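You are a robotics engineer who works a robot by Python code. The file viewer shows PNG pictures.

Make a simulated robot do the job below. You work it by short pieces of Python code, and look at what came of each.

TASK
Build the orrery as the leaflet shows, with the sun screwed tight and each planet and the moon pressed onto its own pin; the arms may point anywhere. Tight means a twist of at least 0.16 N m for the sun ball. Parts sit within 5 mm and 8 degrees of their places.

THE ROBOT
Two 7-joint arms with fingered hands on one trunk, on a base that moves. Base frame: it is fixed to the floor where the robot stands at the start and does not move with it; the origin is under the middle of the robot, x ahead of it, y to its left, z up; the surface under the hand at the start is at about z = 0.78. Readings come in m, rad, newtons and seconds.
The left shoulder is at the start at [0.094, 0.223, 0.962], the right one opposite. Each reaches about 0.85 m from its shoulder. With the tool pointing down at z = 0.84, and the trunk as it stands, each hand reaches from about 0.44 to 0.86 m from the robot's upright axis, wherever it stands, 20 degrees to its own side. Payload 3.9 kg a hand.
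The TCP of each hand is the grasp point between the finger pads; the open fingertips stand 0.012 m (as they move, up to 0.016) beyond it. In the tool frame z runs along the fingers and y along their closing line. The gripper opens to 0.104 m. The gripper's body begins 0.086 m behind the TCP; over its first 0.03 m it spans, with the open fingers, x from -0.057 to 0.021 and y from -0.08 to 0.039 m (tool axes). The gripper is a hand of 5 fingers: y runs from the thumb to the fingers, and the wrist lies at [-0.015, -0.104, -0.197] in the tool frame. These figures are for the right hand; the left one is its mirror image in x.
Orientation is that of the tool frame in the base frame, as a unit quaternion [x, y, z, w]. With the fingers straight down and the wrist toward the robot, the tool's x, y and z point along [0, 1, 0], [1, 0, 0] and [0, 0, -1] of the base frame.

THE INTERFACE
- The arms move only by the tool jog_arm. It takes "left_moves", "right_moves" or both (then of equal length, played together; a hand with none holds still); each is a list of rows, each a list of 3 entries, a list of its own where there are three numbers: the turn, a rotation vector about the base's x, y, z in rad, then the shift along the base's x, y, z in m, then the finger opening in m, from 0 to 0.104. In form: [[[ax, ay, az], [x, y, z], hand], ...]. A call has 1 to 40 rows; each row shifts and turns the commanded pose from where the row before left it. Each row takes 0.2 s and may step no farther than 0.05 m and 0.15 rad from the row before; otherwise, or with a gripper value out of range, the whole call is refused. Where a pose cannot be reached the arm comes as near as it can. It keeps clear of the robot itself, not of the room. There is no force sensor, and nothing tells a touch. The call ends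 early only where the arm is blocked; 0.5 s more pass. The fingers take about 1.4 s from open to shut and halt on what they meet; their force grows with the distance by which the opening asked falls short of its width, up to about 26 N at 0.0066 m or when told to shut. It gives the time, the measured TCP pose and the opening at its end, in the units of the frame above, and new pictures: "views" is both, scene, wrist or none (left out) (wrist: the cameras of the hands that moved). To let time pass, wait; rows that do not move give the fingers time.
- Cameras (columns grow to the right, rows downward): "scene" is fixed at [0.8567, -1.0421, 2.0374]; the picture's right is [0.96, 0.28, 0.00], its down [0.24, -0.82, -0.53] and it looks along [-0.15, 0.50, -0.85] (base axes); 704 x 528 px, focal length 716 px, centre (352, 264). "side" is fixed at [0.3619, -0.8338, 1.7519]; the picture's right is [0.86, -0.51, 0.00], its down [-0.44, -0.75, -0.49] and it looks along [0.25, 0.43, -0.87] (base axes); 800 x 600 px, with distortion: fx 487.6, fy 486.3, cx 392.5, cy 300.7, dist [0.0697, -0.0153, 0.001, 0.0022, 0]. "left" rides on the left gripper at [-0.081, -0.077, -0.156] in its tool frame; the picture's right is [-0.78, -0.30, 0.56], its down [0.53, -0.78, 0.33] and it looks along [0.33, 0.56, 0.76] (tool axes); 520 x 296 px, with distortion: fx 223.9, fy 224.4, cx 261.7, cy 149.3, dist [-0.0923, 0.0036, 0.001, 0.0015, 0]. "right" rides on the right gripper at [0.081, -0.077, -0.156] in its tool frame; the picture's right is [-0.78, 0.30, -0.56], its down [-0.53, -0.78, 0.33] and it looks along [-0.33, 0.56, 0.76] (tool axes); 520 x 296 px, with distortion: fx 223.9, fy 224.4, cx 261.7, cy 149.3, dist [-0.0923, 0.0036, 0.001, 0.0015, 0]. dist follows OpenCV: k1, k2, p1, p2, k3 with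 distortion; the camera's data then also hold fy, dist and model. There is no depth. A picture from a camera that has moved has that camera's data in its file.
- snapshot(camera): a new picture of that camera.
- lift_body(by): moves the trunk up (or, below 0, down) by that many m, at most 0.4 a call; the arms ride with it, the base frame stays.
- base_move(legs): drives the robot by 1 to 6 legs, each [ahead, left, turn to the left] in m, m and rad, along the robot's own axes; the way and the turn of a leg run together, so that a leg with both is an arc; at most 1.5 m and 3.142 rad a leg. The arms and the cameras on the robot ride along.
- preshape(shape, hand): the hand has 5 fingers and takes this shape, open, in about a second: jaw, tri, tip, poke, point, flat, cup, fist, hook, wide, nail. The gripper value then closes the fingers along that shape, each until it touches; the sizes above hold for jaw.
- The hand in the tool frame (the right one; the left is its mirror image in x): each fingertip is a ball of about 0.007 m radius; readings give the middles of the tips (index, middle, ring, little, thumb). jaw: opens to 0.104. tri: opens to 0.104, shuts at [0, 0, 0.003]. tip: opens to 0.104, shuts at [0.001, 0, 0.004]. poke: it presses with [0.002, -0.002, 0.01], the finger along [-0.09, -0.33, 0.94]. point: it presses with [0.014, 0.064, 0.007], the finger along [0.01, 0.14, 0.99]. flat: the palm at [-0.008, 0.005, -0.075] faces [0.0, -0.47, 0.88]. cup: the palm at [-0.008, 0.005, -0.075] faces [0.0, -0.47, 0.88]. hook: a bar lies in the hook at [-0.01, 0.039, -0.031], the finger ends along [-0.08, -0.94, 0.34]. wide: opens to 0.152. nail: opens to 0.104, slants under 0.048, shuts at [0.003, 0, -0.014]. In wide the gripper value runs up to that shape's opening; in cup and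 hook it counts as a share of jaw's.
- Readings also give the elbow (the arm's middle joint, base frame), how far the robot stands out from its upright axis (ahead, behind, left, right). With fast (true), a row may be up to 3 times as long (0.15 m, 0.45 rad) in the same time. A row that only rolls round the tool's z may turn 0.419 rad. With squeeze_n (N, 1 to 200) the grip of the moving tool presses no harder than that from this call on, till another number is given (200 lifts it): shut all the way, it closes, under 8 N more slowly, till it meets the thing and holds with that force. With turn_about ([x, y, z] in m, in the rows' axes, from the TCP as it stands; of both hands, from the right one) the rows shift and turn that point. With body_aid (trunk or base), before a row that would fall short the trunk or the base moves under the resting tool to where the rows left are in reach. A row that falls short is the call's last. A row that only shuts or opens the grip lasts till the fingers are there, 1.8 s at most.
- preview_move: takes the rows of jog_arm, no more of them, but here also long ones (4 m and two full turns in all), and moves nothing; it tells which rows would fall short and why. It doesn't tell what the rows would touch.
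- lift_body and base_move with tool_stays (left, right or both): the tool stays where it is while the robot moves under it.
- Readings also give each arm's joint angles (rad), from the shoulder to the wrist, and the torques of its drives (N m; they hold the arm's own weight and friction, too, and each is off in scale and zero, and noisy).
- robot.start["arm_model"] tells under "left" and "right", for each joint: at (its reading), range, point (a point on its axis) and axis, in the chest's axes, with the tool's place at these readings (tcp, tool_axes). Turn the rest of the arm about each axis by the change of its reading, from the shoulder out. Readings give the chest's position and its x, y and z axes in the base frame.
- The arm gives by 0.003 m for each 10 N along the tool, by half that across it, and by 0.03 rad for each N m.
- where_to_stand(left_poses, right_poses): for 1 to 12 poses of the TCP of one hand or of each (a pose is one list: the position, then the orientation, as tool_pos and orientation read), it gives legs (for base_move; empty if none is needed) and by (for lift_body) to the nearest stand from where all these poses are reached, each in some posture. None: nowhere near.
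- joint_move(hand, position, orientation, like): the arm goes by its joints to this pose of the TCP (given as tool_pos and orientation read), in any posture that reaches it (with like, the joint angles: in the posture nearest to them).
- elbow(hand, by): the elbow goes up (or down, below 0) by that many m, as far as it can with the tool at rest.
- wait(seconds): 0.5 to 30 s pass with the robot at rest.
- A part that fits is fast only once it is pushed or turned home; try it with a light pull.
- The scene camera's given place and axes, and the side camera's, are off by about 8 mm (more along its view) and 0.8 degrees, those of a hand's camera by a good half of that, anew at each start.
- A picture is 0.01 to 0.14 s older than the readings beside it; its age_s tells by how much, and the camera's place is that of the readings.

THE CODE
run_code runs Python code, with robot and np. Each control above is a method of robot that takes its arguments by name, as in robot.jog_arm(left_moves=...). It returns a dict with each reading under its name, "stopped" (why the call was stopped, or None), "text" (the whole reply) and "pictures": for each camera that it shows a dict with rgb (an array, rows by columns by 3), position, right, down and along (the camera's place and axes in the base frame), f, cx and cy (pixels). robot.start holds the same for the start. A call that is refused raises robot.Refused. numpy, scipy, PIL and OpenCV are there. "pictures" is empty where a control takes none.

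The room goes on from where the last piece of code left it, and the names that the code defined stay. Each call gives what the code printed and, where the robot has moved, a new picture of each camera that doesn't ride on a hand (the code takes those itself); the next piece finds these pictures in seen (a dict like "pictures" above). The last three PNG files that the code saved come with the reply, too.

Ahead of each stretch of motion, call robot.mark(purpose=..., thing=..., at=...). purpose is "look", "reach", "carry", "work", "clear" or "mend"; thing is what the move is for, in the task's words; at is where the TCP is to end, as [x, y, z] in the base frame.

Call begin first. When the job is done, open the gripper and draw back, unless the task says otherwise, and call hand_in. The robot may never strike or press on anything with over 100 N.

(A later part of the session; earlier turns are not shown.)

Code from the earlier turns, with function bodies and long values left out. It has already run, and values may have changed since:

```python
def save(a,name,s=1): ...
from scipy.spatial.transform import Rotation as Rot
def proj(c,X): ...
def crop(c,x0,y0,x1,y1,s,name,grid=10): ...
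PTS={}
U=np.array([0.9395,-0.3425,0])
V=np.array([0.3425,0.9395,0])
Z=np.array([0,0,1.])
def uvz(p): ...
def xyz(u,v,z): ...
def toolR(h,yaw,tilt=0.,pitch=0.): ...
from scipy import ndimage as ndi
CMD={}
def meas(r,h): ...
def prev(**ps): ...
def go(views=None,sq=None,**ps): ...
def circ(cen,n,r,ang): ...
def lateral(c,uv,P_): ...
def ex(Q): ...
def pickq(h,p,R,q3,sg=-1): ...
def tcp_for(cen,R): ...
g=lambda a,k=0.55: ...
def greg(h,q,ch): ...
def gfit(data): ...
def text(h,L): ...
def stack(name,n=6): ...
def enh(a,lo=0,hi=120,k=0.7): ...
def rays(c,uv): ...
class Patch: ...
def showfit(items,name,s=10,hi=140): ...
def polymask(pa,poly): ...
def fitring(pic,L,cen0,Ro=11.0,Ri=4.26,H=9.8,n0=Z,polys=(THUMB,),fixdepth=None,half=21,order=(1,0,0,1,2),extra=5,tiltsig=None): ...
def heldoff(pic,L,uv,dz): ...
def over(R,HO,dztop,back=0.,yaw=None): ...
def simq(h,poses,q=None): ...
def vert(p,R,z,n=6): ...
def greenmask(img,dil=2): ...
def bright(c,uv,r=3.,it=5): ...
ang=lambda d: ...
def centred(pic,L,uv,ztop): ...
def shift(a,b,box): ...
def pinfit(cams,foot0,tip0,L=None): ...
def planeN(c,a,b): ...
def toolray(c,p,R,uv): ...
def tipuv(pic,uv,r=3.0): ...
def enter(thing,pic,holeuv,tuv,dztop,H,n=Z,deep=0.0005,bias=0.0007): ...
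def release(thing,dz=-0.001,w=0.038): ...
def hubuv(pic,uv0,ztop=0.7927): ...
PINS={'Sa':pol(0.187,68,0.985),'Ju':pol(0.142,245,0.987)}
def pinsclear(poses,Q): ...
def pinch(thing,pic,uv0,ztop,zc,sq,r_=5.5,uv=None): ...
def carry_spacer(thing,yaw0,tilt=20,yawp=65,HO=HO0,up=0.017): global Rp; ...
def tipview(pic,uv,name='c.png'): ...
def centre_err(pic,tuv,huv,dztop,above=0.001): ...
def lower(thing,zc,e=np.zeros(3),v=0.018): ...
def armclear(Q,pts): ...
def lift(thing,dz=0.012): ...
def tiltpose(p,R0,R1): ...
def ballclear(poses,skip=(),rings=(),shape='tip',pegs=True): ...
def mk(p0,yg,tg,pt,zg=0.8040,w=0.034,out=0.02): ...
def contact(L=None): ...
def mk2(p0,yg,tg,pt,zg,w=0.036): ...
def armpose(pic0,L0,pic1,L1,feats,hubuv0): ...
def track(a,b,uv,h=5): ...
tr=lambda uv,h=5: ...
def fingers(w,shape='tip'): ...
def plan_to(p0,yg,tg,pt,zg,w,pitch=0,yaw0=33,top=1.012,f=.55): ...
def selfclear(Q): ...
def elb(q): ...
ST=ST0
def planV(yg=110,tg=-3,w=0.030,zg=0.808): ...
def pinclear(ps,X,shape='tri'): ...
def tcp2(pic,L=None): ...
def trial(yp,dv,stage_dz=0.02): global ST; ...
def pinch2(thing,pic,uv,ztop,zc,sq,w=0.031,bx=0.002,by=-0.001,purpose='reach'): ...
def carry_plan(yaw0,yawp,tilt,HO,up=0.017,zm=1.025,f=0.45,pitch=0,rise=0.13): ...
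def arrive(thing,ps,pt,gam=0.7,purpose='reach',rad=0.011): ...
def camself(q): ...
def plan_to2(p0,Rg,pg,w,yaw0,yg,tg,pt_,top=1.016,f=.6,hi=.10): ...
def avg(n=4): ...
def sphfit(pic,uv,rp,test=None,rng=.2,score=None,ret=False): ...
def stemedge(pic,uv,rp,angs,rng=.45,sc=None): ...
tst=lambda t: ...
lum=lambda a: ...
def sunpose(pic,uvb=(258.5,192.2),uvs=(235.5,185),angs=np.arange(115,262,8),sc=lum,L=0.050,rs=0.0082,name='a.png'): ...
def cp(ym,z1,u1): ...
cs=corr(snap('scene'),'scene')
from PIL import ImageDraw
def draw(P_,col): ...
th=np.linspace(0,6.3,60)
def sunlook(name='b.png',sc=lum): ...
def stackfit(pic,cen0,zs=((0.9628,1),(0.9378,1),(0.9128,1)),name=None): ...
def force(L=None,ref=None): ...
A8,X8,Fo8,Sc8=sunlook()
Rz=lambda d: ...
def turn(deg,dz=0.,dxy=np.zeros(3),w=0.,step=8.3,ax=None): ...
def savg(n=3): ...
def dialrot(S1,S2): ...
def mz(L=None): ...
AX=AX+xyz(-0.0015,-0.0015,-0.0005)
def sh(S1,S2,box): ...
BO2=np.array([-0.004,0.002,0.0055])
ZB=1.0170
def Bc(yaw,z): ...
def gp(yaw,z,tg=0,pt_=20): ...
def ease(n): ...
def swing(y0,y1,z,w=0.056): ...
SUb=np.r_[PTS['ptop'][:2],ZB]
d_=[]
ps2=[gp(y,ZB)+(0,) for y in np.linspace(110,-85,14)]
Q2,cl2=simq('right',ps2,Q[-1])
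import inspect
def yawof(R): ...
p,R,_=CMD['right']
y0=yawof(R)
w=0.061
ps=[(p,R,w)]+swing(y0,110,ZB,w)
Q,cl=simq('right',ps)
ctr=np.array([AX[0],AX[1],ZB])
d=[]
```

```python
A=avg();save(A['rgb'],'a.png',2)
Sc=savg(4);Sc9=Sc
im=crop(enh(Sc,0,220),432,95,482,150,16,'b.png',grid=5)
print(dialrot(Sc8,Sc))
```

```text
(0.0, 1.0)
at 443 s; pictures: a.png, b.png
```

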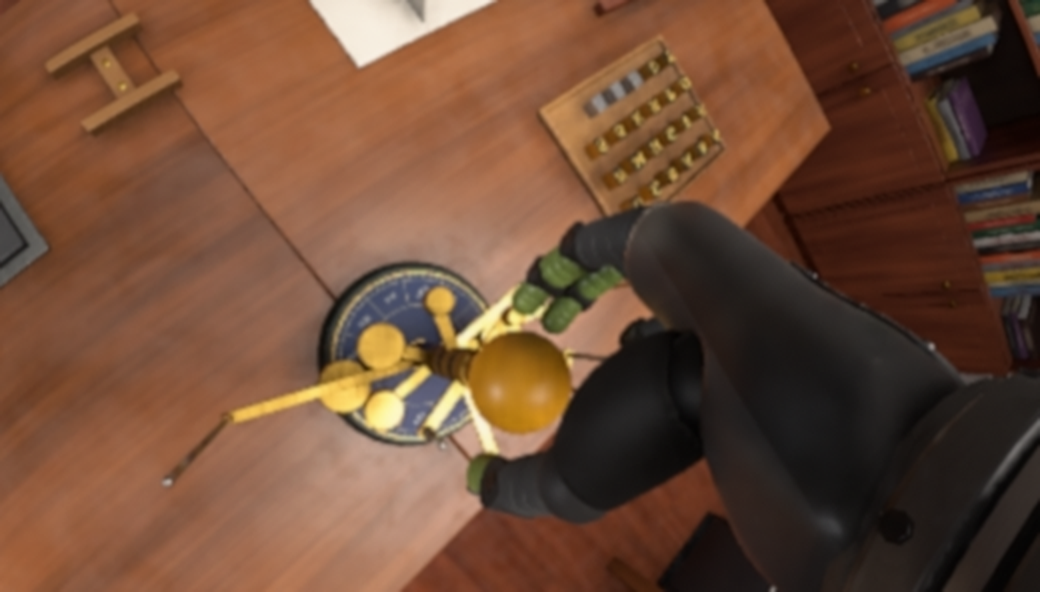

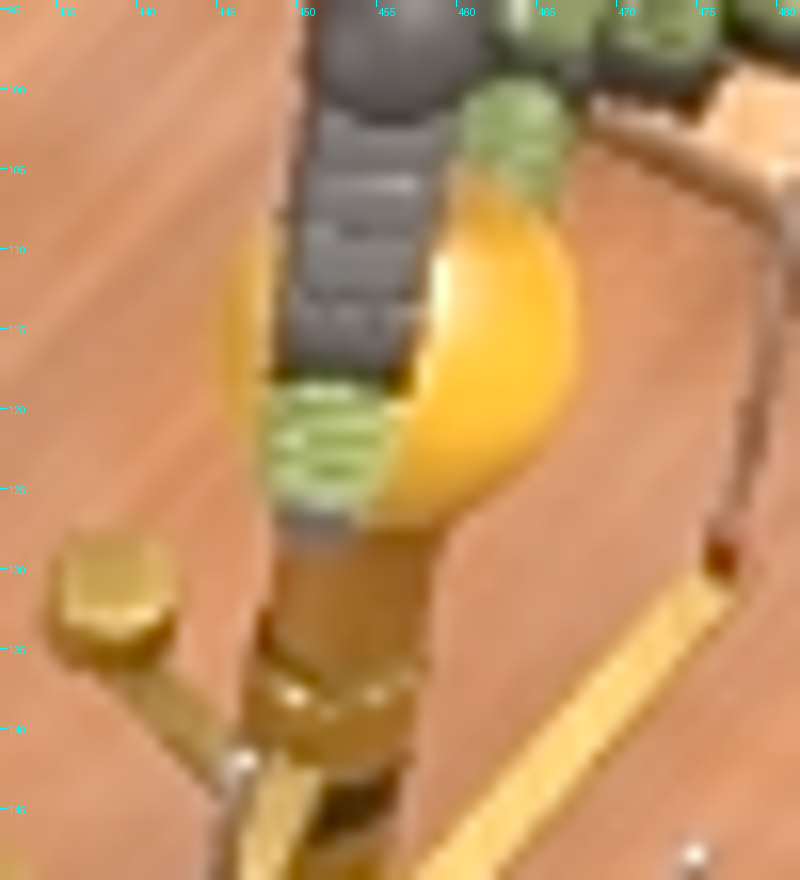

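```python
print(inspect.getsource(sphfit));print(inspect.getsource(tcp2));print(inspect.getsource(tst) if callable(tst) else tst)
o,d,a=sphfit(A,(260,191),25.5,tst)
print(o,d,a,0.021/np.sin(a))
p,R=meas(ST,'right')
for dist in (0.194,0.196,0.198):
    X=o+d*dist;print(uvz(X),(X-p)@R*1000,(X-tcp2(A)[1])@R*1000)
print(uvz(Bc(110,ZB)))
```

```text
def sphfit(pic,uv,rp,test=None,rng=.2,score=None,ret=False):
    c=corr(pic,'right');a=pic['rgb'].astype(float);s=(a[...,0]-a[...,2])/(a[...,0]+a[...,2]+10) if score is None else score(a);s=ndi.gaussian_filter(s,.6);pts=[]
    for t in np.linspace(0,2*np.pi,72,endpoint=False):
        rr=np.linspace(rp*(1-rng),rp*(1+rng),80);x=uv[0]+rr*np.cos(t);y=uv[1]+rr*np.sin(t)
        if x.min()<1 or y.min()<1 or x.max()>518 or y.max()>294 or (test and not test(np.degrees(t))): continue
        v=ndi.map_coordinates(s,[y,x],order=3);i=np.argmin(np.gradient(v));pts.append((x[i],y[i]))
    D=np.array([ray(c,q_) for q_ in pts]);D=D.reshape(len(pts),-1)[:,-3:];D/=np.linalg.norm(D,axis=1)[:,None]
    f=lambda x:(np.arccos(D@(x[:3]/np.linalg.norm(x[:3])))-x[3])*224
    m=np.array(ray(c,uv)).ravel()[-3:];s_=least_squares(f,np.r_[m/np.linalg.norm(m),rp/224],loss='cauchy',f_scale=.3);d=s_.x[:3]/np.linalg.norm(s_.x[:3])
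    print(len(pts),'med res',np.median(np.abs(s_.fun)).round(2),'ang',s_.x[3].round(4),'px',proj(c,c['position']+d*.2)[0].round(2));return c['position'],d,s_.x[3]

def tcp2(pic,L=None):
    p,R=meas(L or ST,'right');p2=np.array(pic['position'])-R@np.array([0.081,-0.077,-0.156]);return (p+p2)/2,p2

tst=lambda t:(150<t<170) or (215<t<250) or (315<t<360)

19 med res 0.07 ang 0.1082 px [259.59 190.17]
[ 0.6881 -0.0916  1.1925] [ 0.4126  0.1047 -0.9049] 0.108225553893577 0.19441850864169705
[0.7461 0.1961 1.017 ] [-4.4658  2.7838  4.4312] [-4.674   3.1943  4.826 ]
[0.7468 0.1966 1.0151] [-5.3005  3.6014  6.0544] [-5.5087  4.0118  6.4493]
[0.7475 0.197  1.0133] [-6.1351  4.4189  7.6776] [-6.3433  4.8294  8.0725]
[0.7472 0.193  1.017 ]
at 443 s; pictures: none, as the robot has not moved
```

```python
Sc=savg(10);Sc9=Sc
def ovl(Sc,zf,zb,name,s=24,box=(440,104,472,150)):
    im=crop(enh(Sc,20,230),*box,s,None,grid=5);im0=im.copy();dr=ImageDraw.Draw(im)
    def draw(P_,col): dr.line([tuple((q_+[-1.0,0.05]-[box[0]-.5,box[1]-.5])*s) for q_ in proj(cs,P_)],fill=col)
    X=np.r_[PTS['ptop'][:2],zb];dv=(X-cs['position']);dv/=np.linalg.norm(dv)
    draw(circ(np.r_[X[:2],zf],Z,0.0096,th),(0,255,0));draw(circ(X,dv,0.021,th),(0,255,0));draw(circ(np.r_[X[:2],0.9628],Z,0.011,th),(255,0,0));draw(circ(np.r_[X[:2],0.9508],Z,0.011,th),(255,0,0))
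    save(np.hstack([np.array(im0),np.array(im)]),name)
ovl(Sc,0.9666,1.0166,'b.png')
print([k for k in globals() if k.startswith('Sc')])
```

```text
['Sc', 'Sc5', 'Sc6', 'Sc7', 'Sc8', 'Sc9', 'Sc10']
at 443 s; pictures: b.png
```

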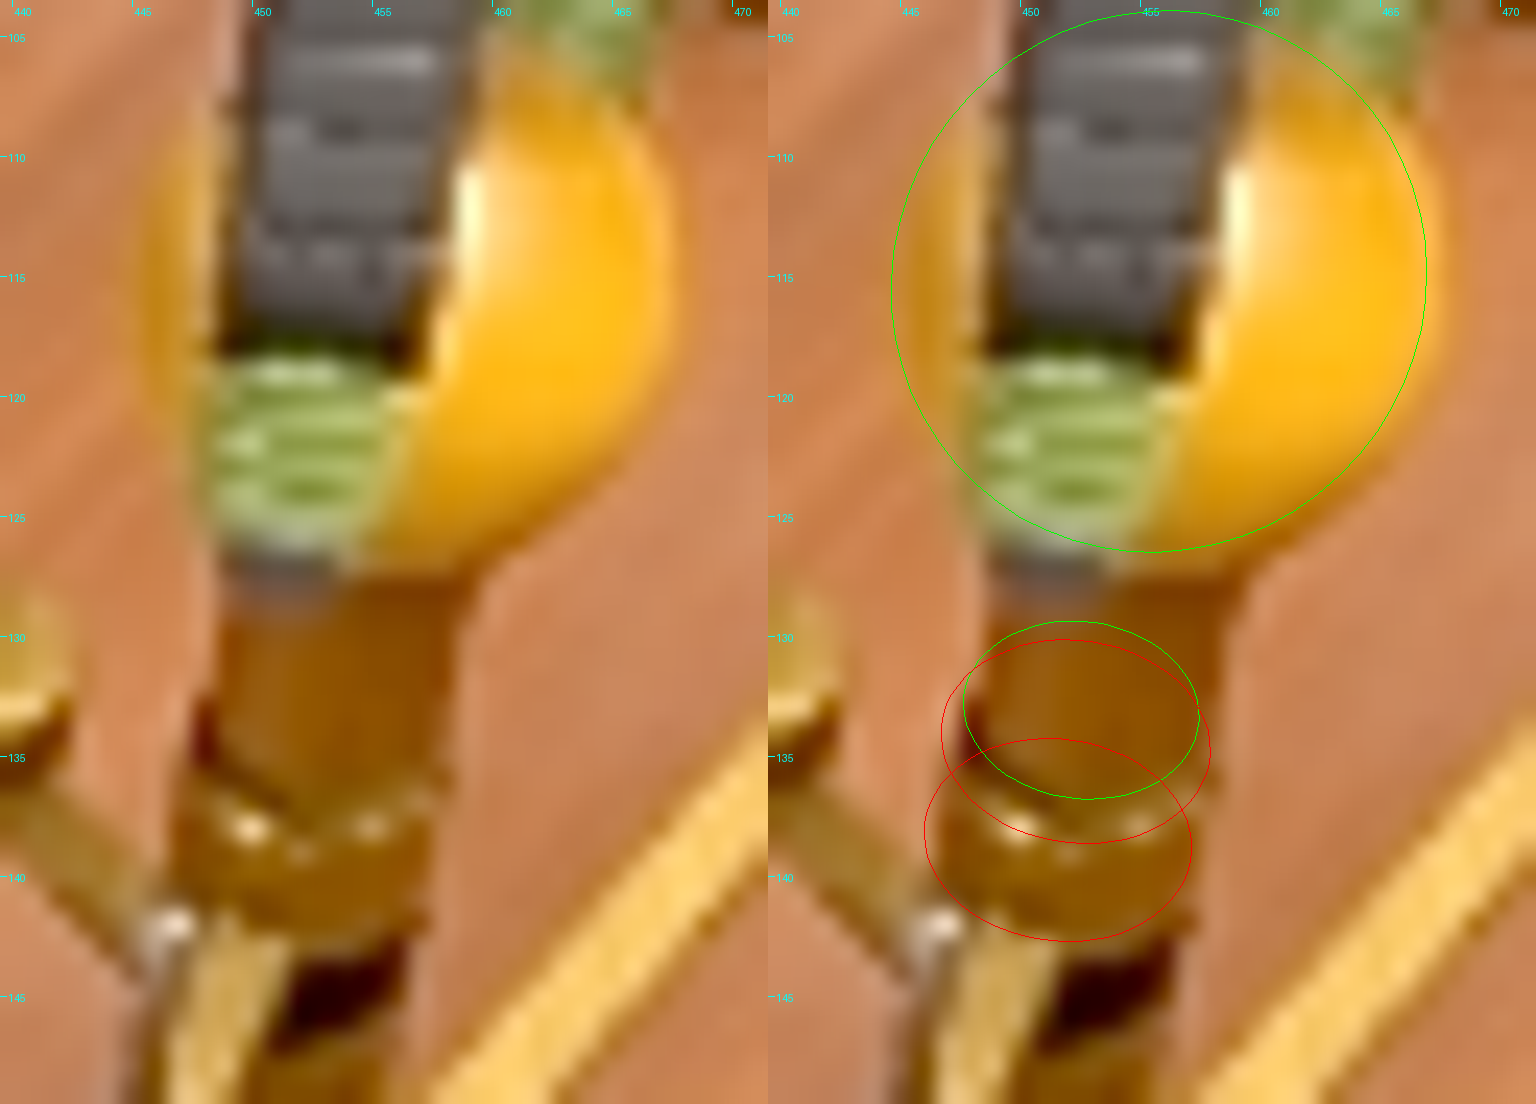

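```python
S0=Sc.copy();A0=A
p,R,_=CMD['right']
robot.mark(purpose='work',thing='sun ball (screw clockwise)',at=[float(x) for x in gp(-75,ZB-0.001)[0]])
r=go(right=[(p,R,0.0)],sq=12);mz();contact()
def strokeps(y0,y1,z0,z1,w=0.):
    n=int(np.ceil(abs(y1-y0)/8.0))+1
    return [(*gp(y0+(y1-y0)*t,z0+(z1-z0)*t),w) for t in ease(n)]
ps=strokeps(110,62,ZB,ZB-0.0003)
print([round(np.degrees(Rot.from_matrix(a[1].T@b[1]).magnitude()),1) for a,b in zip([CMD['right']]+ps,ps)])
r=go(right=ps);mz();contact();print(dialrot(S0,savg()))
```

```text
right meas-cmd uvz [-1.3535  2.2619 -0.9523] mm [-0.0042  0.004  -0.0045]
clock 444.6 stopped None
right uvz [0.7421 0.1939 1.0219] w 0.0363 q [ 1.46  0.04 -1.39  0.81  1.56 -1.39 -0.69] el [ 0.6527 -0.1102  1.2342] clr 0.139
["right joints allow a turn about the tool's z of: [2.443, -0.175]"]
tau res [-0.51  0.46 -0.12  0.16 -0.15 -0.13 -0.24] ax z [ 0.   -0.99 -0.11  0.98  0.04 -0.19 -0.96]
F uvz [-0.   0.9  0.7] M [-0.08  0.09 -0.11]
Fz only 0.8 at offset [-0.169  0.152  0.   ] res [-0.13  0.42  0.24  0.21  0.04 -0.05 -0.22]
[4.0, 8.0, 8.0, 8.0, 8.0, 8.0, 4.0]
right meas-cmd uvz [ 1.176   0.7712 -0.1523] mm [-0.0008  0.0026 -0.0012]
clock 446.5 stopped None
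right uvz [0.7444 0.1954 1.0224] w 0.0353 q [ 1.46  0.12 -1.45  1.    1.34 -1.31  0.3 ] el [ 0.6632 -0.1316  1.2393] clr 0.142
["right joints allow a turn about the tool's z of: [1.396, -0.698]"]
tau res [-0.62 -0.05  0.07  0.91  0.43 -0.09 -0.14] ax z [ 0.   -0.99 -0.11  0.99  0.03  0.09 -0.96]
F uvz [1.9 1.1 0.1] M [-0.17  0.01 -0.1 ]
Fz only 0.2 at offset [2.129 0.056 0.   ] res [-0.18 -0.03 -0.    0.94  0.06  0.01 -0.24]
(0.0, 1.0)
at 447 s; pictures: scene, side
```

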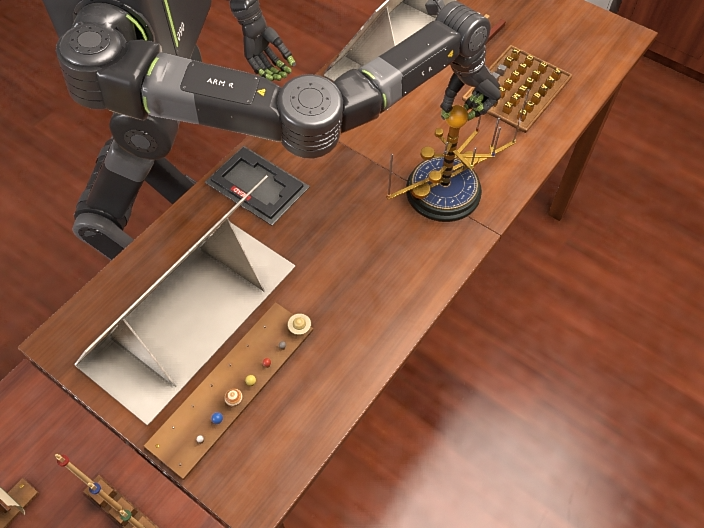

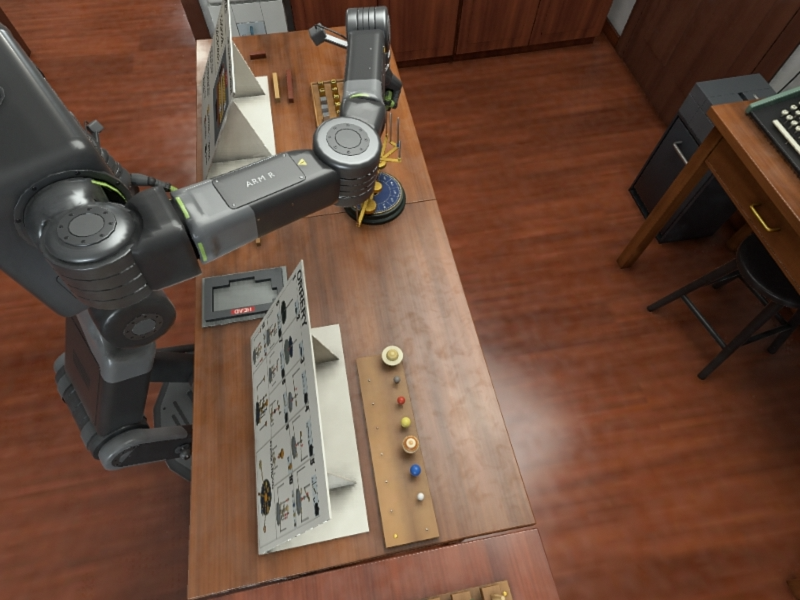

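```python
def seg(y0,y1,z0,z1):
    r=go(right=strokeps(y0,y1,z0,z1));mz();contact();a=dialrot(S0,savg());print('dial',a);return a[0]
for y0,y1,dz in [(62,15,0.0003),(15,-32,0.0006),(-32,-78,0.0009)]:
    a=seg(y0,y1,ZB-dz,ZB-dz-0.0003)
    if abs(a)>1.5: break
s=robot.snapshot(camera='scene');print([k for k in s.keys()])
```

```text
right meas-cmd uvz [0.9656 1.2191 0.5477] mm [ 0.0039 -0.0006 -0.0062]
clock 448.3 stopped None
right uvz [0.7463 0.1975 1.0228] w 0.0338 q [ 1.5   0.09 -1.52  1.04  1.21 -1.46  1.2 ] el [ 0.6573 -0.1265  1.2456] clr 0.145
["right joints allow a turn about the tool's z of: [0.698, -1.571]"]
tau res [-0.65 -1.39  1.01  0.61  0.46  0.46 -0.11] ax z [ 0.   -1.   -0.07  1.    0.    0.28 -0.95]
F uvz [ 1.3 -2.1  0.5] M [-0.03 -0.1  -0.09]
Fz only 0.3 at offset [ 1.26 -1.57  0.  ] res [-0.36 -1.35  0.49  0.58 -0.    0.05 -0.28]
dial (0.0, 1.0)
right meas-cmd uvz [0.0999 1.7838 0.0477] mm [-0.0027 -0.0045 -0.0077]
clock 450.1 stopped None
right uvz [0.7481 0.1974 1.022 ] w 0.0348 q [ 1.51 -0.01 -1.51  0.91  1.2  -1.7   1.95] el [ 0.644  -0.0921  1.2406] clr 0.142
["right joints allow a turn about the tool's z of: [0.349, -2.793]"]
tau res [-0.74 -1.06  0.96  0.35  0.01  1.03 -0.07] ax z [ 0.   -1.   -0.06  1.    0.01  0.28 -0.95]
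F uvz [-1.1 -4.3  2. ] M [-0.02 -0.05 -0.09]
Fz only 1.8 at offset [-0.079 -0.545  0.   ] res [-0.33 -1.03  0.57  0.32 -0.08  0.08 -0.34]
dial (-0.0, 0.99)
right meas-cmd uvz [-0.1528  1.5002 -0.4523] mm [ 0.0008 -0.0039  0.0012]
clock 452.0 stopped None
right uvz [0.7493 0.1943 1.0212] w 0.0354 q [ 1.51 -0.12 -1.49  0.68  1.31 -1.84  2.62] el [ 0.6231 -0.0638  1.2428] clr 0.145
["right joints allow a turn about the tool's z of: [0.175, -2.443]"]
tau res [-0.65 -0.05 -0.21  0.27 -0.06  0.75 -0.2 ] ax z [ 0.   -1.   -0.06  0.99  0.01  0.15 -0.96]
F uvz [-1.6 -2.6  2.3] M [-0.02 -0.05 -0.12]
Fz only 2.2 at offset [-0.113 -0.288  0.   ] res [ 0.05 -0.05 -0.24  0.27 -0.06  0.05 -0.3 ]
dial (-0.0, 1.0)
['stopped', 'text', 'taken', 'pictures']
at 452 s; pictures: scene, side
```

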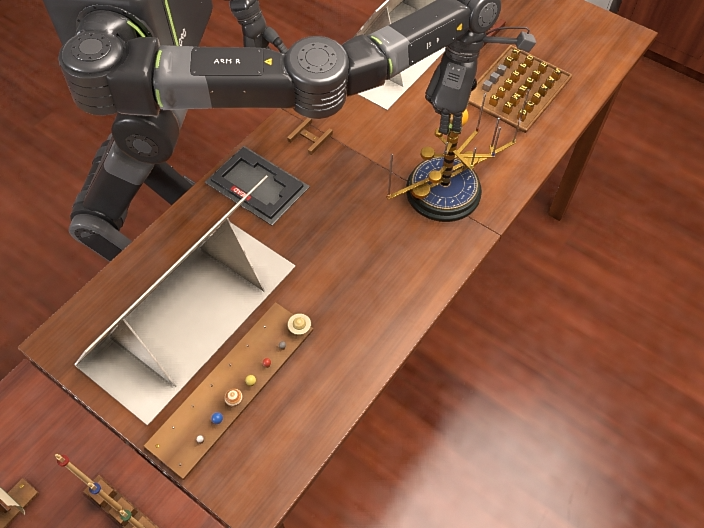

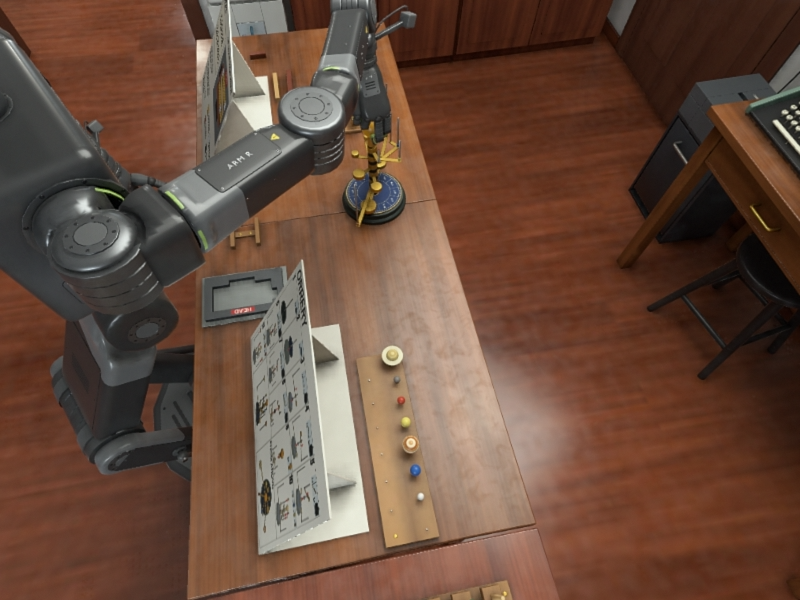

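```python
def regrip(z,w=0.061,y1=110):
    p,R,_=CMD['right'];ps=[(p,R,w)]+swing(yawof(R),y1,z,w)
    print('pins',min(pinclear(ps,PINS[k]).min() for k in PINS if k!='post').round(4),len(ps))
    robot.mark(purpose='reach',thing='sun ball (new grip for the next turn)',at=[float(x) for x in ps[-1][0]])
    r=go(right=ps);mz()
def sunz(A):
    o,d,a=sphfit(A,(260,191),25.5,lambda t:(150<t<170) or (200<t<300) or (315<t<360) or (75<t<125));X=o+d*0.021/np.sin(a);print('ball',uvz(X))
    c=np.r_[PTS['ptop'][:2]];k=((c-o[:2])@d[:2])/(d[:2]@d[:2]);print('on axis',uvz(o+d*k))
regrip(ZB-0.001)
A1=avg(6);S1=savg(10);sunz(A0);sunz(A1)
box=(440,104,472,150)
save(np.hstack([np.array(crop(enh(S,20,230),*box,22,None,grid=5)) for S in (S0,S1)]),'b.png')
```

```text
pins 0.0133 25
right meas-cmd uvz [-0.1742  1.9468 -1.9523] mm [-0.0006 -0.0002  0.0005]
clock 458.6 stopped None
right uvz [0.7432 0.1936 1.0199] w 0.0603 q [ 1.48  0.05 -1.43  0.82  1.6  -1.38 -0.68] el [ 0.6523 -0.1114  1.2315] clr 0.136
["right joints allow a turn about the tool's z of: [2.443, -0.349]"]
tau res [-0.85  0.91 -0.26  0.55 -0.2  -0.13 -0.19] ax z [ 0.   -1.   -0.09  0.99  0.04 -0.18 -0.96]
41 med res 0.12 ang 0.1083 px [259.64 190.49]
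ball [0.7464 0.196  1.0167]
on axis [0.7456 0.1954 1.0189]
41 med res 0.11 ang 0.1094 px [260.27 191.24]
ball [0.7454 0.1952 1.0167]
on axis [0.7457 0.1953 1.0161]
at 459 s; pictures: scene, side, b.png
```

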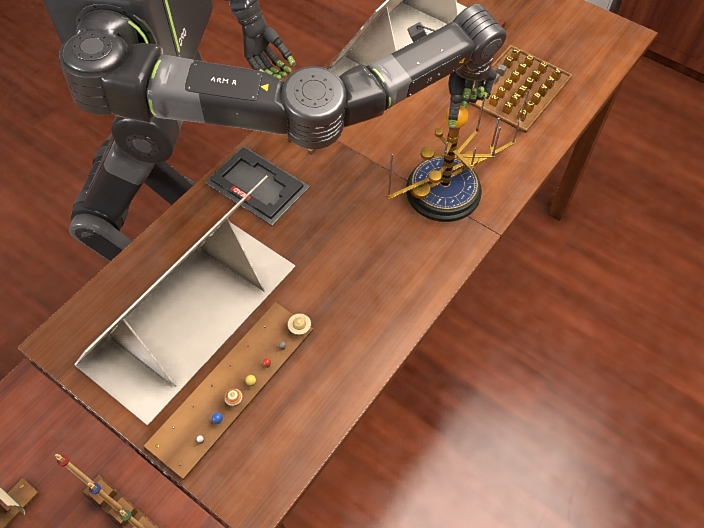

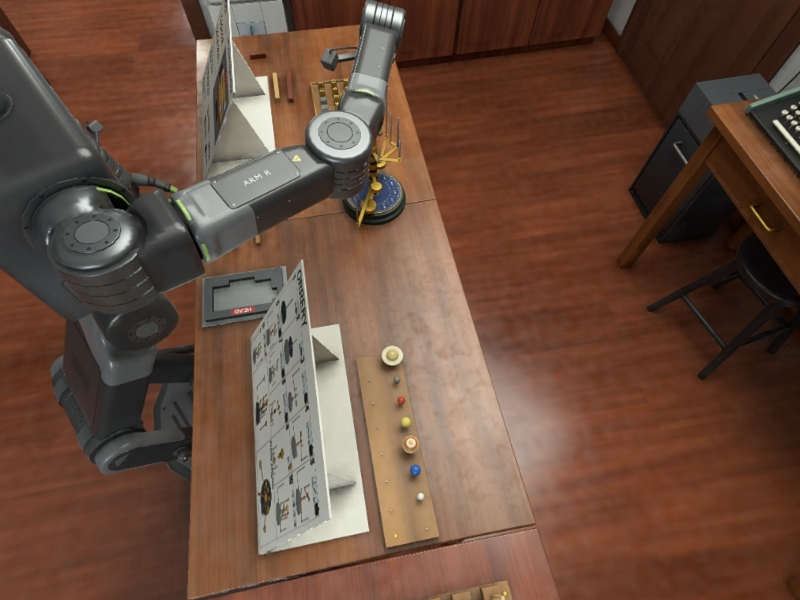

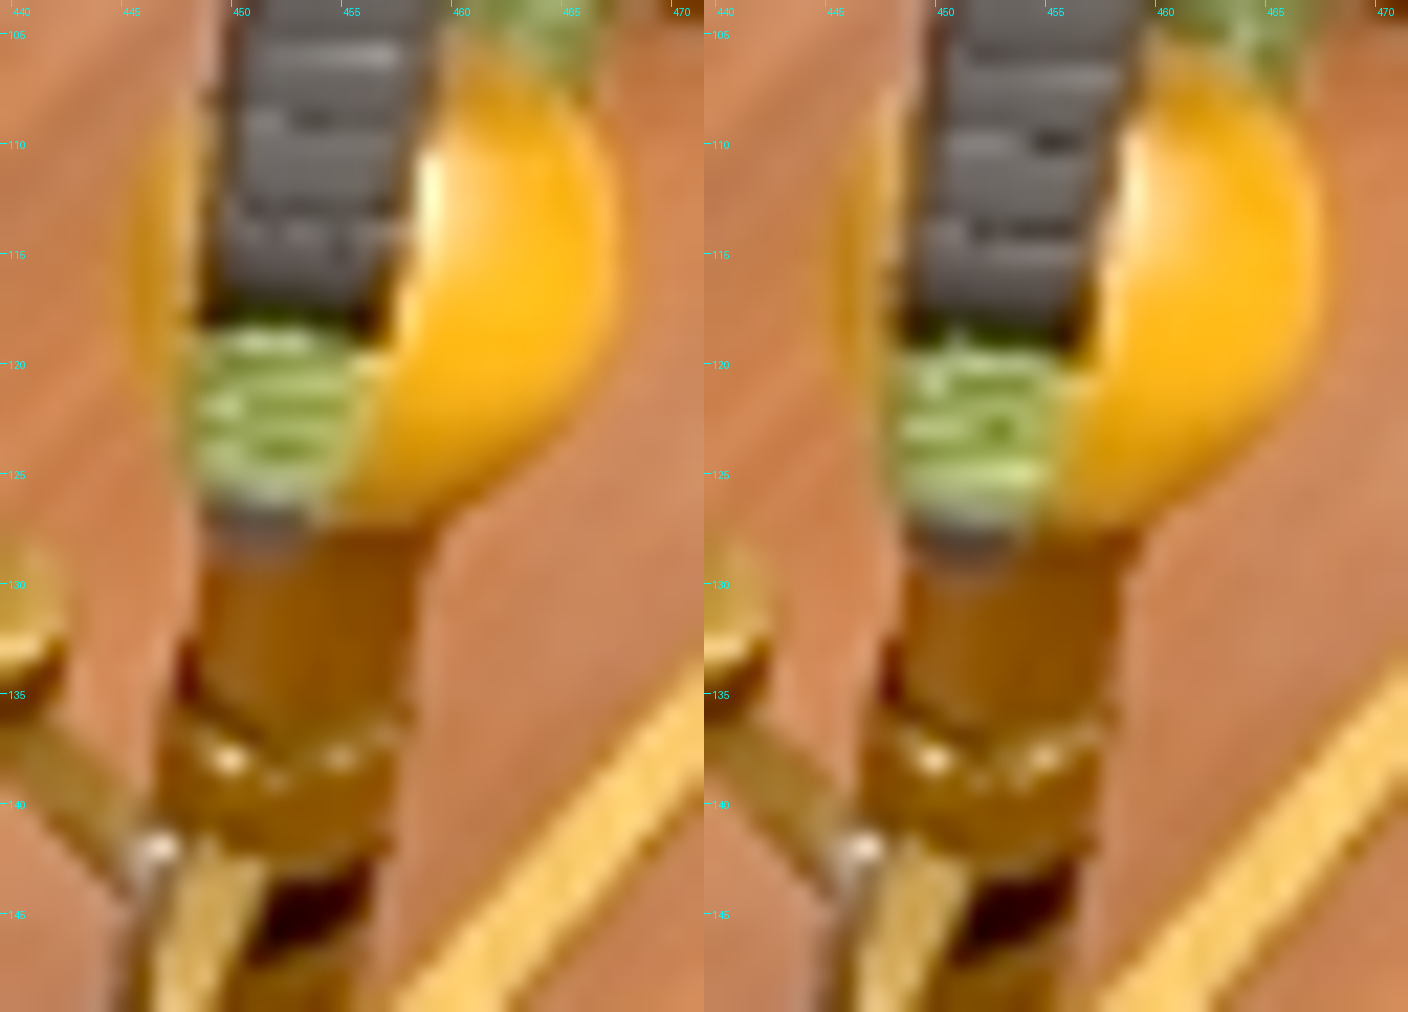

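```python
def balledge(S,angs=np.arange(-45,66,5),c=(456.3,115.4)):
    s=(S[...,0]+S[...,1])/2-S[...,2]*1.5;out=[]
    for t in np.radians(angs):
        rr=np.linspace(9,14,101);v=ndi.map_coordinates(s,[c[1]+rr*np.sin(t),c[0]+rr*np.cos(t)],order=3)
        m=(v[5:15].mean()+v[-12:].mean())/2;i=np.where(v>m)[0].max();i=min(i,99);out.append(rr[i]+(v[i]-m)/(v[i]-v[i+1])*0.05)
    return np.array(out)
def bshift(Sa,Sb,angs=np.arange(-40,61,5)):
    d=balledge(Sb,angs)-balledge(Sa,angs);t=np.radians(angs);M=np.c_[np.cos(t),np.sin(t)];x=np.linalg.lstsq(M,d,rcond=None)[0]
    X=np.r_[PTS['ptop'][:2],1.017];pz=(proj(cs,X+[0,0,.001])-proj(cs,X))[0]
    print('shift px',x.round(3),'res',np.std(d-M@x).round(3),'px/mm',pz.round(3),'dz mm',(x[1]/pz[1]).round(2));return d
print(bshift(S0,S1).round(2))
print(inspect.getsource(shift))
for box in [(440,140,465,175),(420,170,470,215)]:
    try: print(shift(S0,S1,*box))
    except Exception as e: print(e)
d=S1-S0;save(np.array(crop(np.clip(128+4*d,0,255).astype(np.uint8),420,95,500,185,11,None)),'b.png')
```

```text
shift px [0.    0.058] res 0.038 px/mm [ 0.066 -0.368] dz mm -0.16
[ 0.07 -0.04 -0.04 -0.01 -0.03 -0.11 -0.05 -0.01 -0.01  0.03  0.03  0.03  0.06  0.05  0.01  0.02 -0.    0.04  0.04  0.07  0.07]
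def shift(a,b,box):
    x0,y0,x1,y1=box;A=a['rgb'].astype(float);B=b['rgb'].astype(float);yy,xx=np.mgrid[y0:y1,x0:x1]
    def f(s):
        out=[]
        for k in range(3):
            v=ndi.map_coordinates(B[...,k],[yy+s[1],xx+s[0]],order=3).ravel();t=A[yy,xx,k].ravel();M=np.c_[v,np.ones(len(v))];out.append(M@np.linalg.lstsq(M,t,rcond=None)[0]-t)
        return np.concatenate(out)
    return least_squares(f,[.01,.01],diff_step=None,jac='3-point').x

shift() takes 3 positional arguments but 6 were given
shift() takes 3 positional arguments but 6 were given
at 459 s; pictures: b.png
```

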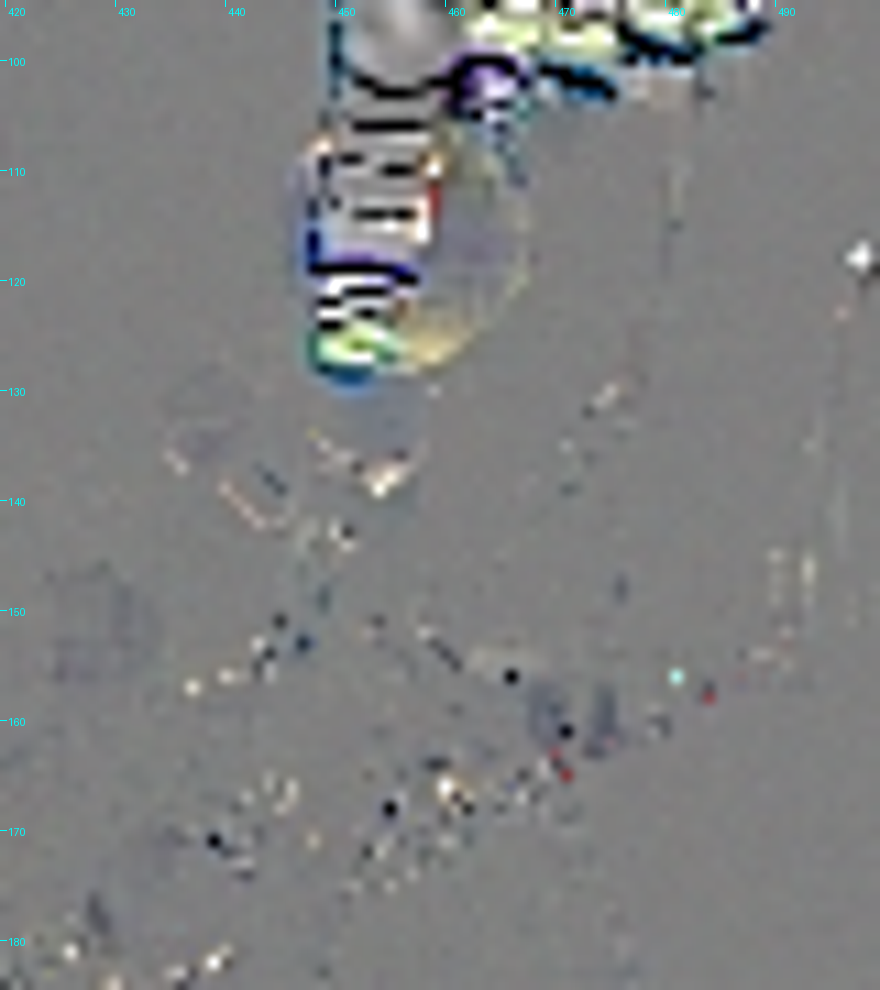

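```python
np.set_printoptions(linewidth=200,suppress=True)
for ch in (1,):
    print(S0[122:132,455:463,ch].round(0));print(S1[122:132,455:463,ch].round(0))
print(S0[132:141,446:460,0].round(0));print(S1[132:141,446:460,0].round(0))
W=lambda S:{'rgb':S}
for box in [(459,119,468,129),(455,124,463,131),(461,106,470,118),(443,108,448,122),(445,140,460,160),(420,170,470,215),(432,126,444,138)]:
    print(box,shift(W(S0),W(S1),box).round(3))
save(np.hstack([np.array(crop(enh(A_['rgb'].astype(float),0,230),215,155,295,225,9,None,grid=10)) for A_ in (A0,A1)]),'a.png')
```

```text
[[129. 152. 136. 136. 139. 141. 138. 138.]
 [147. 142. 124. 124. 125. 127. 124. 121.]
 [143. 127. 117. 114. 115. 115. 109. 102.]
 [133. 110. 107. 105. 105. 100.  92.  83.]
 [ 99.  91.  92.  93.  88.  77.  74.  95.]
 [ 91.  84.  82.  80.  63.  76. 111. 111.]
 [ 51.  48.  48.  47.  54. 105. 109. 104.]
 [ 52.  52.  50.  50.  70. 111. 104.  99.]
 [ 56.  56.  55.  54.  96. 106. 100. 102.]
 [ 58.  58.  55.  55. 101. 101. 102. 103.]]
[[136. 142. 140. 133. 137. 140. 140. 138.]
 [141. 135. 128. 126. 131. 131. 128. 120.]
 [134. 131. 120. 118. 121. 118. 114. 104.]
 [153. 120. 116. 116. 115. 109. 100.  90.]
 [119. 114. 110. 109. 105.  94.  84.  94.]
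 [ 86.  92.  92.  97.  84.  84. 111. 109.]
 [ 60.  62.  62.  49.  53. 103. 109. 105.]
 [ 50.  48.  49.  50.  68. 112. 104. 101.]
 [ 55.  55.  54.  55. 105. 106. 100. 103.]
 [ 57.  56.  54.  55. 101. 101. 102. 103.]]
[[180. 185. 156. 112. 117. 120. 116. 113. 110. 107. 106. 107. 112. 173.]
 [183. 186. 100. 109. 118. 120. 116. 113. 110. 111. 109. 107. 126. 174.]
 [186. 169.  78. 110. 119. 119. 115. 113. 107. 111. 108. 107. 128. 174.]
 [180. 140.  70.  87. 113. 117. 113. 107. 106. 109. 107. 107. 134. 169.]
 [176. 126.  94.  80.  85. 102. 108. 104. 102. 106. 113. 119. 119. 165.]
 [175. 123. 112. 124. 100.  82.  99. 100. 107. 117. 123. 142. 141. 163.]
 [174. 109. 103. 140. 213. 125.  97. 107. 121. 158. 126. 118. 155. 164.]
 [168. 107. 102. 106. 126. 116. 135. 115. 109. 116. 111. 116. 160. 165.]
 [133.  97.  97. 106. 112. 112. 110. 107. 108. 112. 113. 123. 166. 165.]]
[[180. 185. 157. 114. 116. 118. 114. 110. 108. 106. 104. 105. 112. 173.]
 [183. 185. 100. 109. 118. 119. 114. 110. 108. 106. 107. 106. 126. 174.]
 [186. 169.  84. 111. 118. 118. 113. 110. 105. 108. 107. 106. 129. 174.]
 [179. 141.  70.  98. 115. 117. 113. 106. 104. 108. 105. 107. 138. 169.]
 [176. 126.  93.  80.  93. 113. 110. 102. 102. 104. 104. 121. 122. 165.]
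 [175. 125. 113. 130. 105.  85.  89. 103. 115. 132. 136. 148. 141. 163.]
 [174. 110. 102. 138. 214. 126.  97. 120. 139. 188. 137. 115. 155. 165.]
 [168. 109. 101. 105. 126. 114. 131. 118. 142. 118. 108. 112. 160. 166.]
 [137.  99.  98. 106. 112. 111. 108. 105. 108. 107. 109. 120. 168. 165.]]
(459, 119, 468, 129) [0.076 0.13 ]
(455, 124, 463, 131) [-0.111  0.34 ]
(461, 106, 470, 118) [-0.067  0.118]
(443, 108, 448, 122) [-0.088  0.053]
(445, 140, 460, 160) [-0.005 -0.007]
(420, 170, 470, 215) [ 0.003 -0.004]
(432, 126, 444, 138) [ 0.008 -0.024]
at 459 s; pictures: a.png
```

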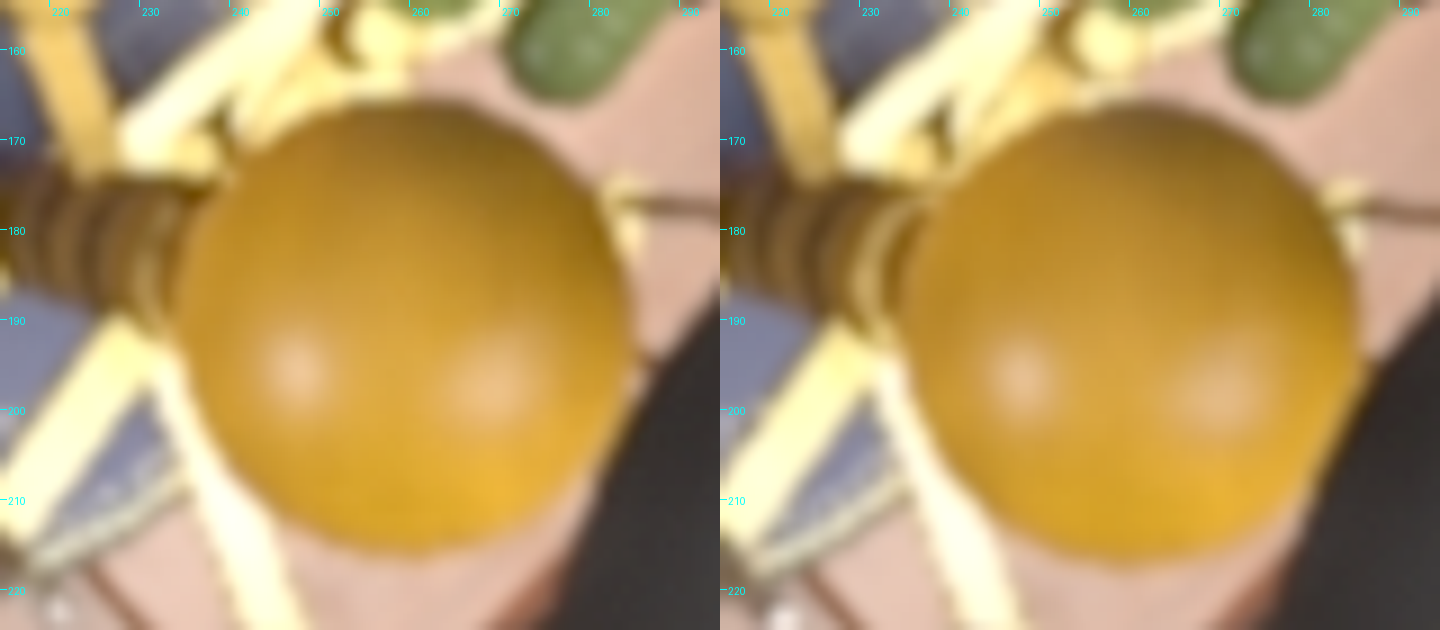

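```python
def stroke(z,cuts=(110,63,16,-31,-78),sq=12,dz=0.0007):
    p,R,_=CMD['right']
    robot.mark(purpose='work',thing='sun ball (screw clockwise)',at=[float(x) for x in gp(cuts[-1],z-dz)[0]])
    first=[(p,R,0.0)]
    for y0,y1 in zip(cuts,cuts[1:]):
        zz=lambda y:z-dz*(110-y)/188
        r=go(right=first+strokeps(y0,y1,zz(y0),zz(y1)),sq=sq);first=[];mz();contact();a=dialrot(S0,savg());print('dial',a)
        if abs(a[0])>1.5: return y1
stroke(ZB-0.001)
```

```text
right meas-cmd uvz [ 0.3186  1.7837 -2.8773] mm [ 0.0005  0.001  -0.0022]
clock 462.4 stopped None
right uvz [0.7435 0.1963 1.0188] w 0.0355 q [ 1.52  0.12 -1.52  1.01  1.42 -1.29  0.29] el [ 0.6663 -0.1338  1.2425] clr 0.140
["right joints allow a turn about the tool's z of: [1.396, -0.698]"]
tau res [ 0.96  0.48  1.21  0.19 -0.14 -0.14 -0.22] ax z [ 0.   -1.   -0.05  1.    0.01  0.08 -0.96]
F uvz [ 0.1  1.3 -2.5] M [-0.03  0.09 -0.09]
Fz only -2.4 at offset [ 0.047 -0.097 -0.   ] res [-0.38  0.49  0.75  0.15  0.01 -0.01 -0.17]
dial (0.0, 1.0)
right meas-cmd uvz [ 1.1777  1.3947 -0.3023] mm [ 0.0057  0.0012 -0.0025]
clock 464.2 stopped None
right uvz [0.7464 0.1977 1.0212] w 0.0343 q [ 1.53  0.1  -1.56  1.05  1.26 -1.43  1.18] el [ 0.6633 -0.1276  1.2489] clr 0.147
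["right joints allow a turn about the tool's z of: [0.698, -1.571]"]
tau res [ 0.72  0.1   2.02  0.88  0.07  0.2  -0.14] ax z [ 0.   -1.   -0.04  1.   -0.02  0.27 -0.96]
F uvz [ 1.   0.2 -2.7] M [-0.15  0.05 -0.1 ]
Fz only -2.5 at offset [-0.061  0.057 -0.   ] res [-0.61  0.13  1.11  0.85 -0.04  0.01 -0.21]
dial (-0.0, 1.0)
right meas-cmd uvz [ 0.7484  1.8532 -0.4273] mm [-0.0012 -0.0036  0.0011]
clock 465.9 stopped None
right uvz [0.7487 0.1975 1.0209] w 0.034 q [ 1.53  0.   -1.55  0.92  1.25 -1.66  1.94] el [ 0.6467 -0.0969  1.2475] clr 0.146
["right joints allow a turn about the tool's z of: [0.349, -2.618]"]
tau res [ 0.2  -0.68  1.19  0.46 -0.06  0.57 -0.1 ] ax z [ 0.   -1.   -0.04  1.   -0.01  0.28 -0.95]
F uvz [-0.3 -2.4 -0.3] M [-0.    0.01 -0.09]
Fz only -0.4 at offset [ 0.151  1.291 -0.   ] res [-0.34 -0.66  0.64  0.43 -0.07  0.05 -0.25]
dial (0.0, 0.99)
right meas-cmd uvz [ 0.8386  1.1166 -0.7523] mm [-0.0041 -0.0025 -0.0023]
clock 467.7 stopped None
right uvz [0.7503 0.1939 1.0204] w 0.034 q [ 1.52 -0.12 -1.49  0.68  1.32 -1.84  2.63] el [ 0.6214 -0.0643  1.2406] clr 0.146
["right joints allow a turn about the tool's z of: [0.175, -2.443]"]
tau res [ 1.46  0.    1.14  0.54 -0.19  0.84 -0.15] ax z [ 0.   -1.   -0.06  0.99  0.01  0.15 -0.96]
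F uvz [-1.8 -3.1 -1.6] M [-0.08 -0.06 -0.11]
Fz only -1.8 at offset [ 0.154  0.444 -0.   ] res [-0.17  0.05  0.35  0.4  -0.1   0.03 -0.29]
dial (-0.0, 0.99)
at 468 s; pictures: scene, side
```

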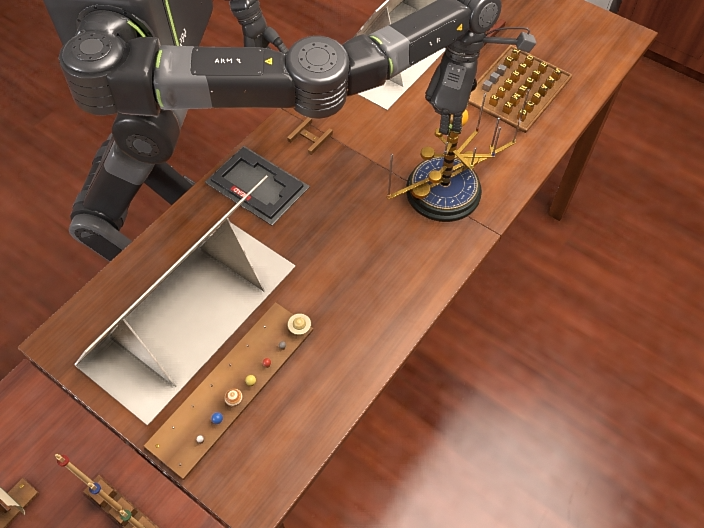

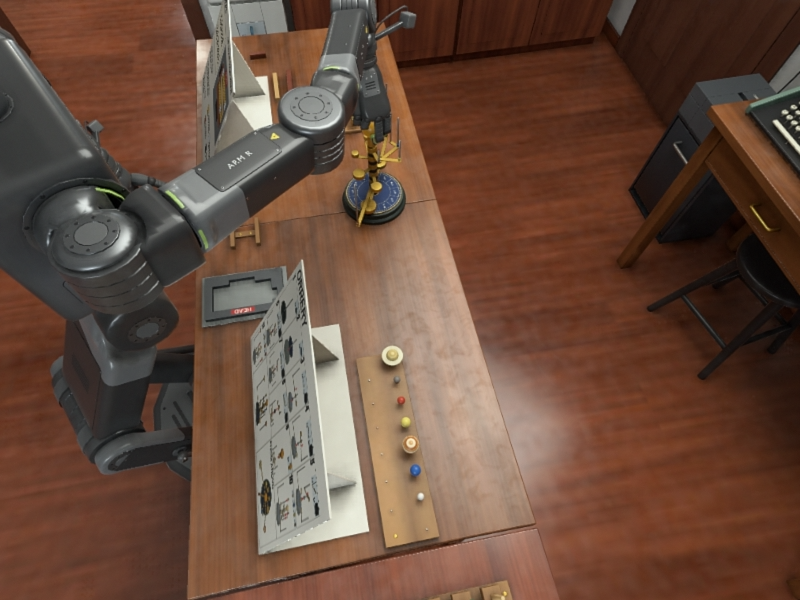

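```python
regrip(ZB-0.0017)
A2=avg(6);S2=savg(10);sunz(A2)
bshift(S0,S2);bshift(S1,S2)
for box in [(459,119,468,129),(455,124,463,131),(461,106,470,118),(445,140,460,160)]:
    print(box,shift(W(S0),W(S2),box).round(3))
box=(440,104,472,150)
save(np.hstack([np.array(crop(enh(S,20,230),*box,16,None,grid=5)) for S in (S0,S1,S2)]),'b.png')
save(np.hstack([np.array(crop(enh(A_['rgb'].astype(float),0,230),215,155,295,225,7,None,grid=10)) for A_ in (A0,A1,A2)]),'a.png')
```

```text
pins 0.0128 25
right meas-cmd uvz [-0.457   3.0145  0.1477] mm [-0.0004  0.005  -0.0064]
clock 475.1 stopped None
right uvz [0.743  0.1946 1.0213] w 0.0604 q [ 1.5   0.05 -1.44  0.82  1.62 -1.38 -0.68] el [ 0.6542 -0.1138  1.235 ] clr 0.135
["right joints allow a turn about the tool's z of: [2.443, -0.349]"]
tau res [-0.76  0.89 -0.23  0.27 -0.23 -0.18 -0.16] ax z [ 0.   -1.   -0.08  0.99  0.04 -0.18 -0.96]
41 med res 0.13 ang 0.1087 px [259.69 192.06]
ball [0.7463 0.1952 1.0168]
on axis [0.7459 0.195  1.0178]
shift px [-0.035  0.249] res 0.052 px/mm [ 0.066 -0.368] dz mm -0.68
shift px [-0.036  0.191] res 0.059 px/mm [ 0.066 -0.368] dz mm -0.52
(459, 119, 468, 129) [-0.013  0.38 ]
(455, 124, 463, 131) [-0.236  0.593]
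(461, 106, 470, 118) [-0.183 -0.067]
(445, 140, 460, 160) [-0.008  0.   ]
at 475 s; pictures: scene, side, b.png, a.png
```

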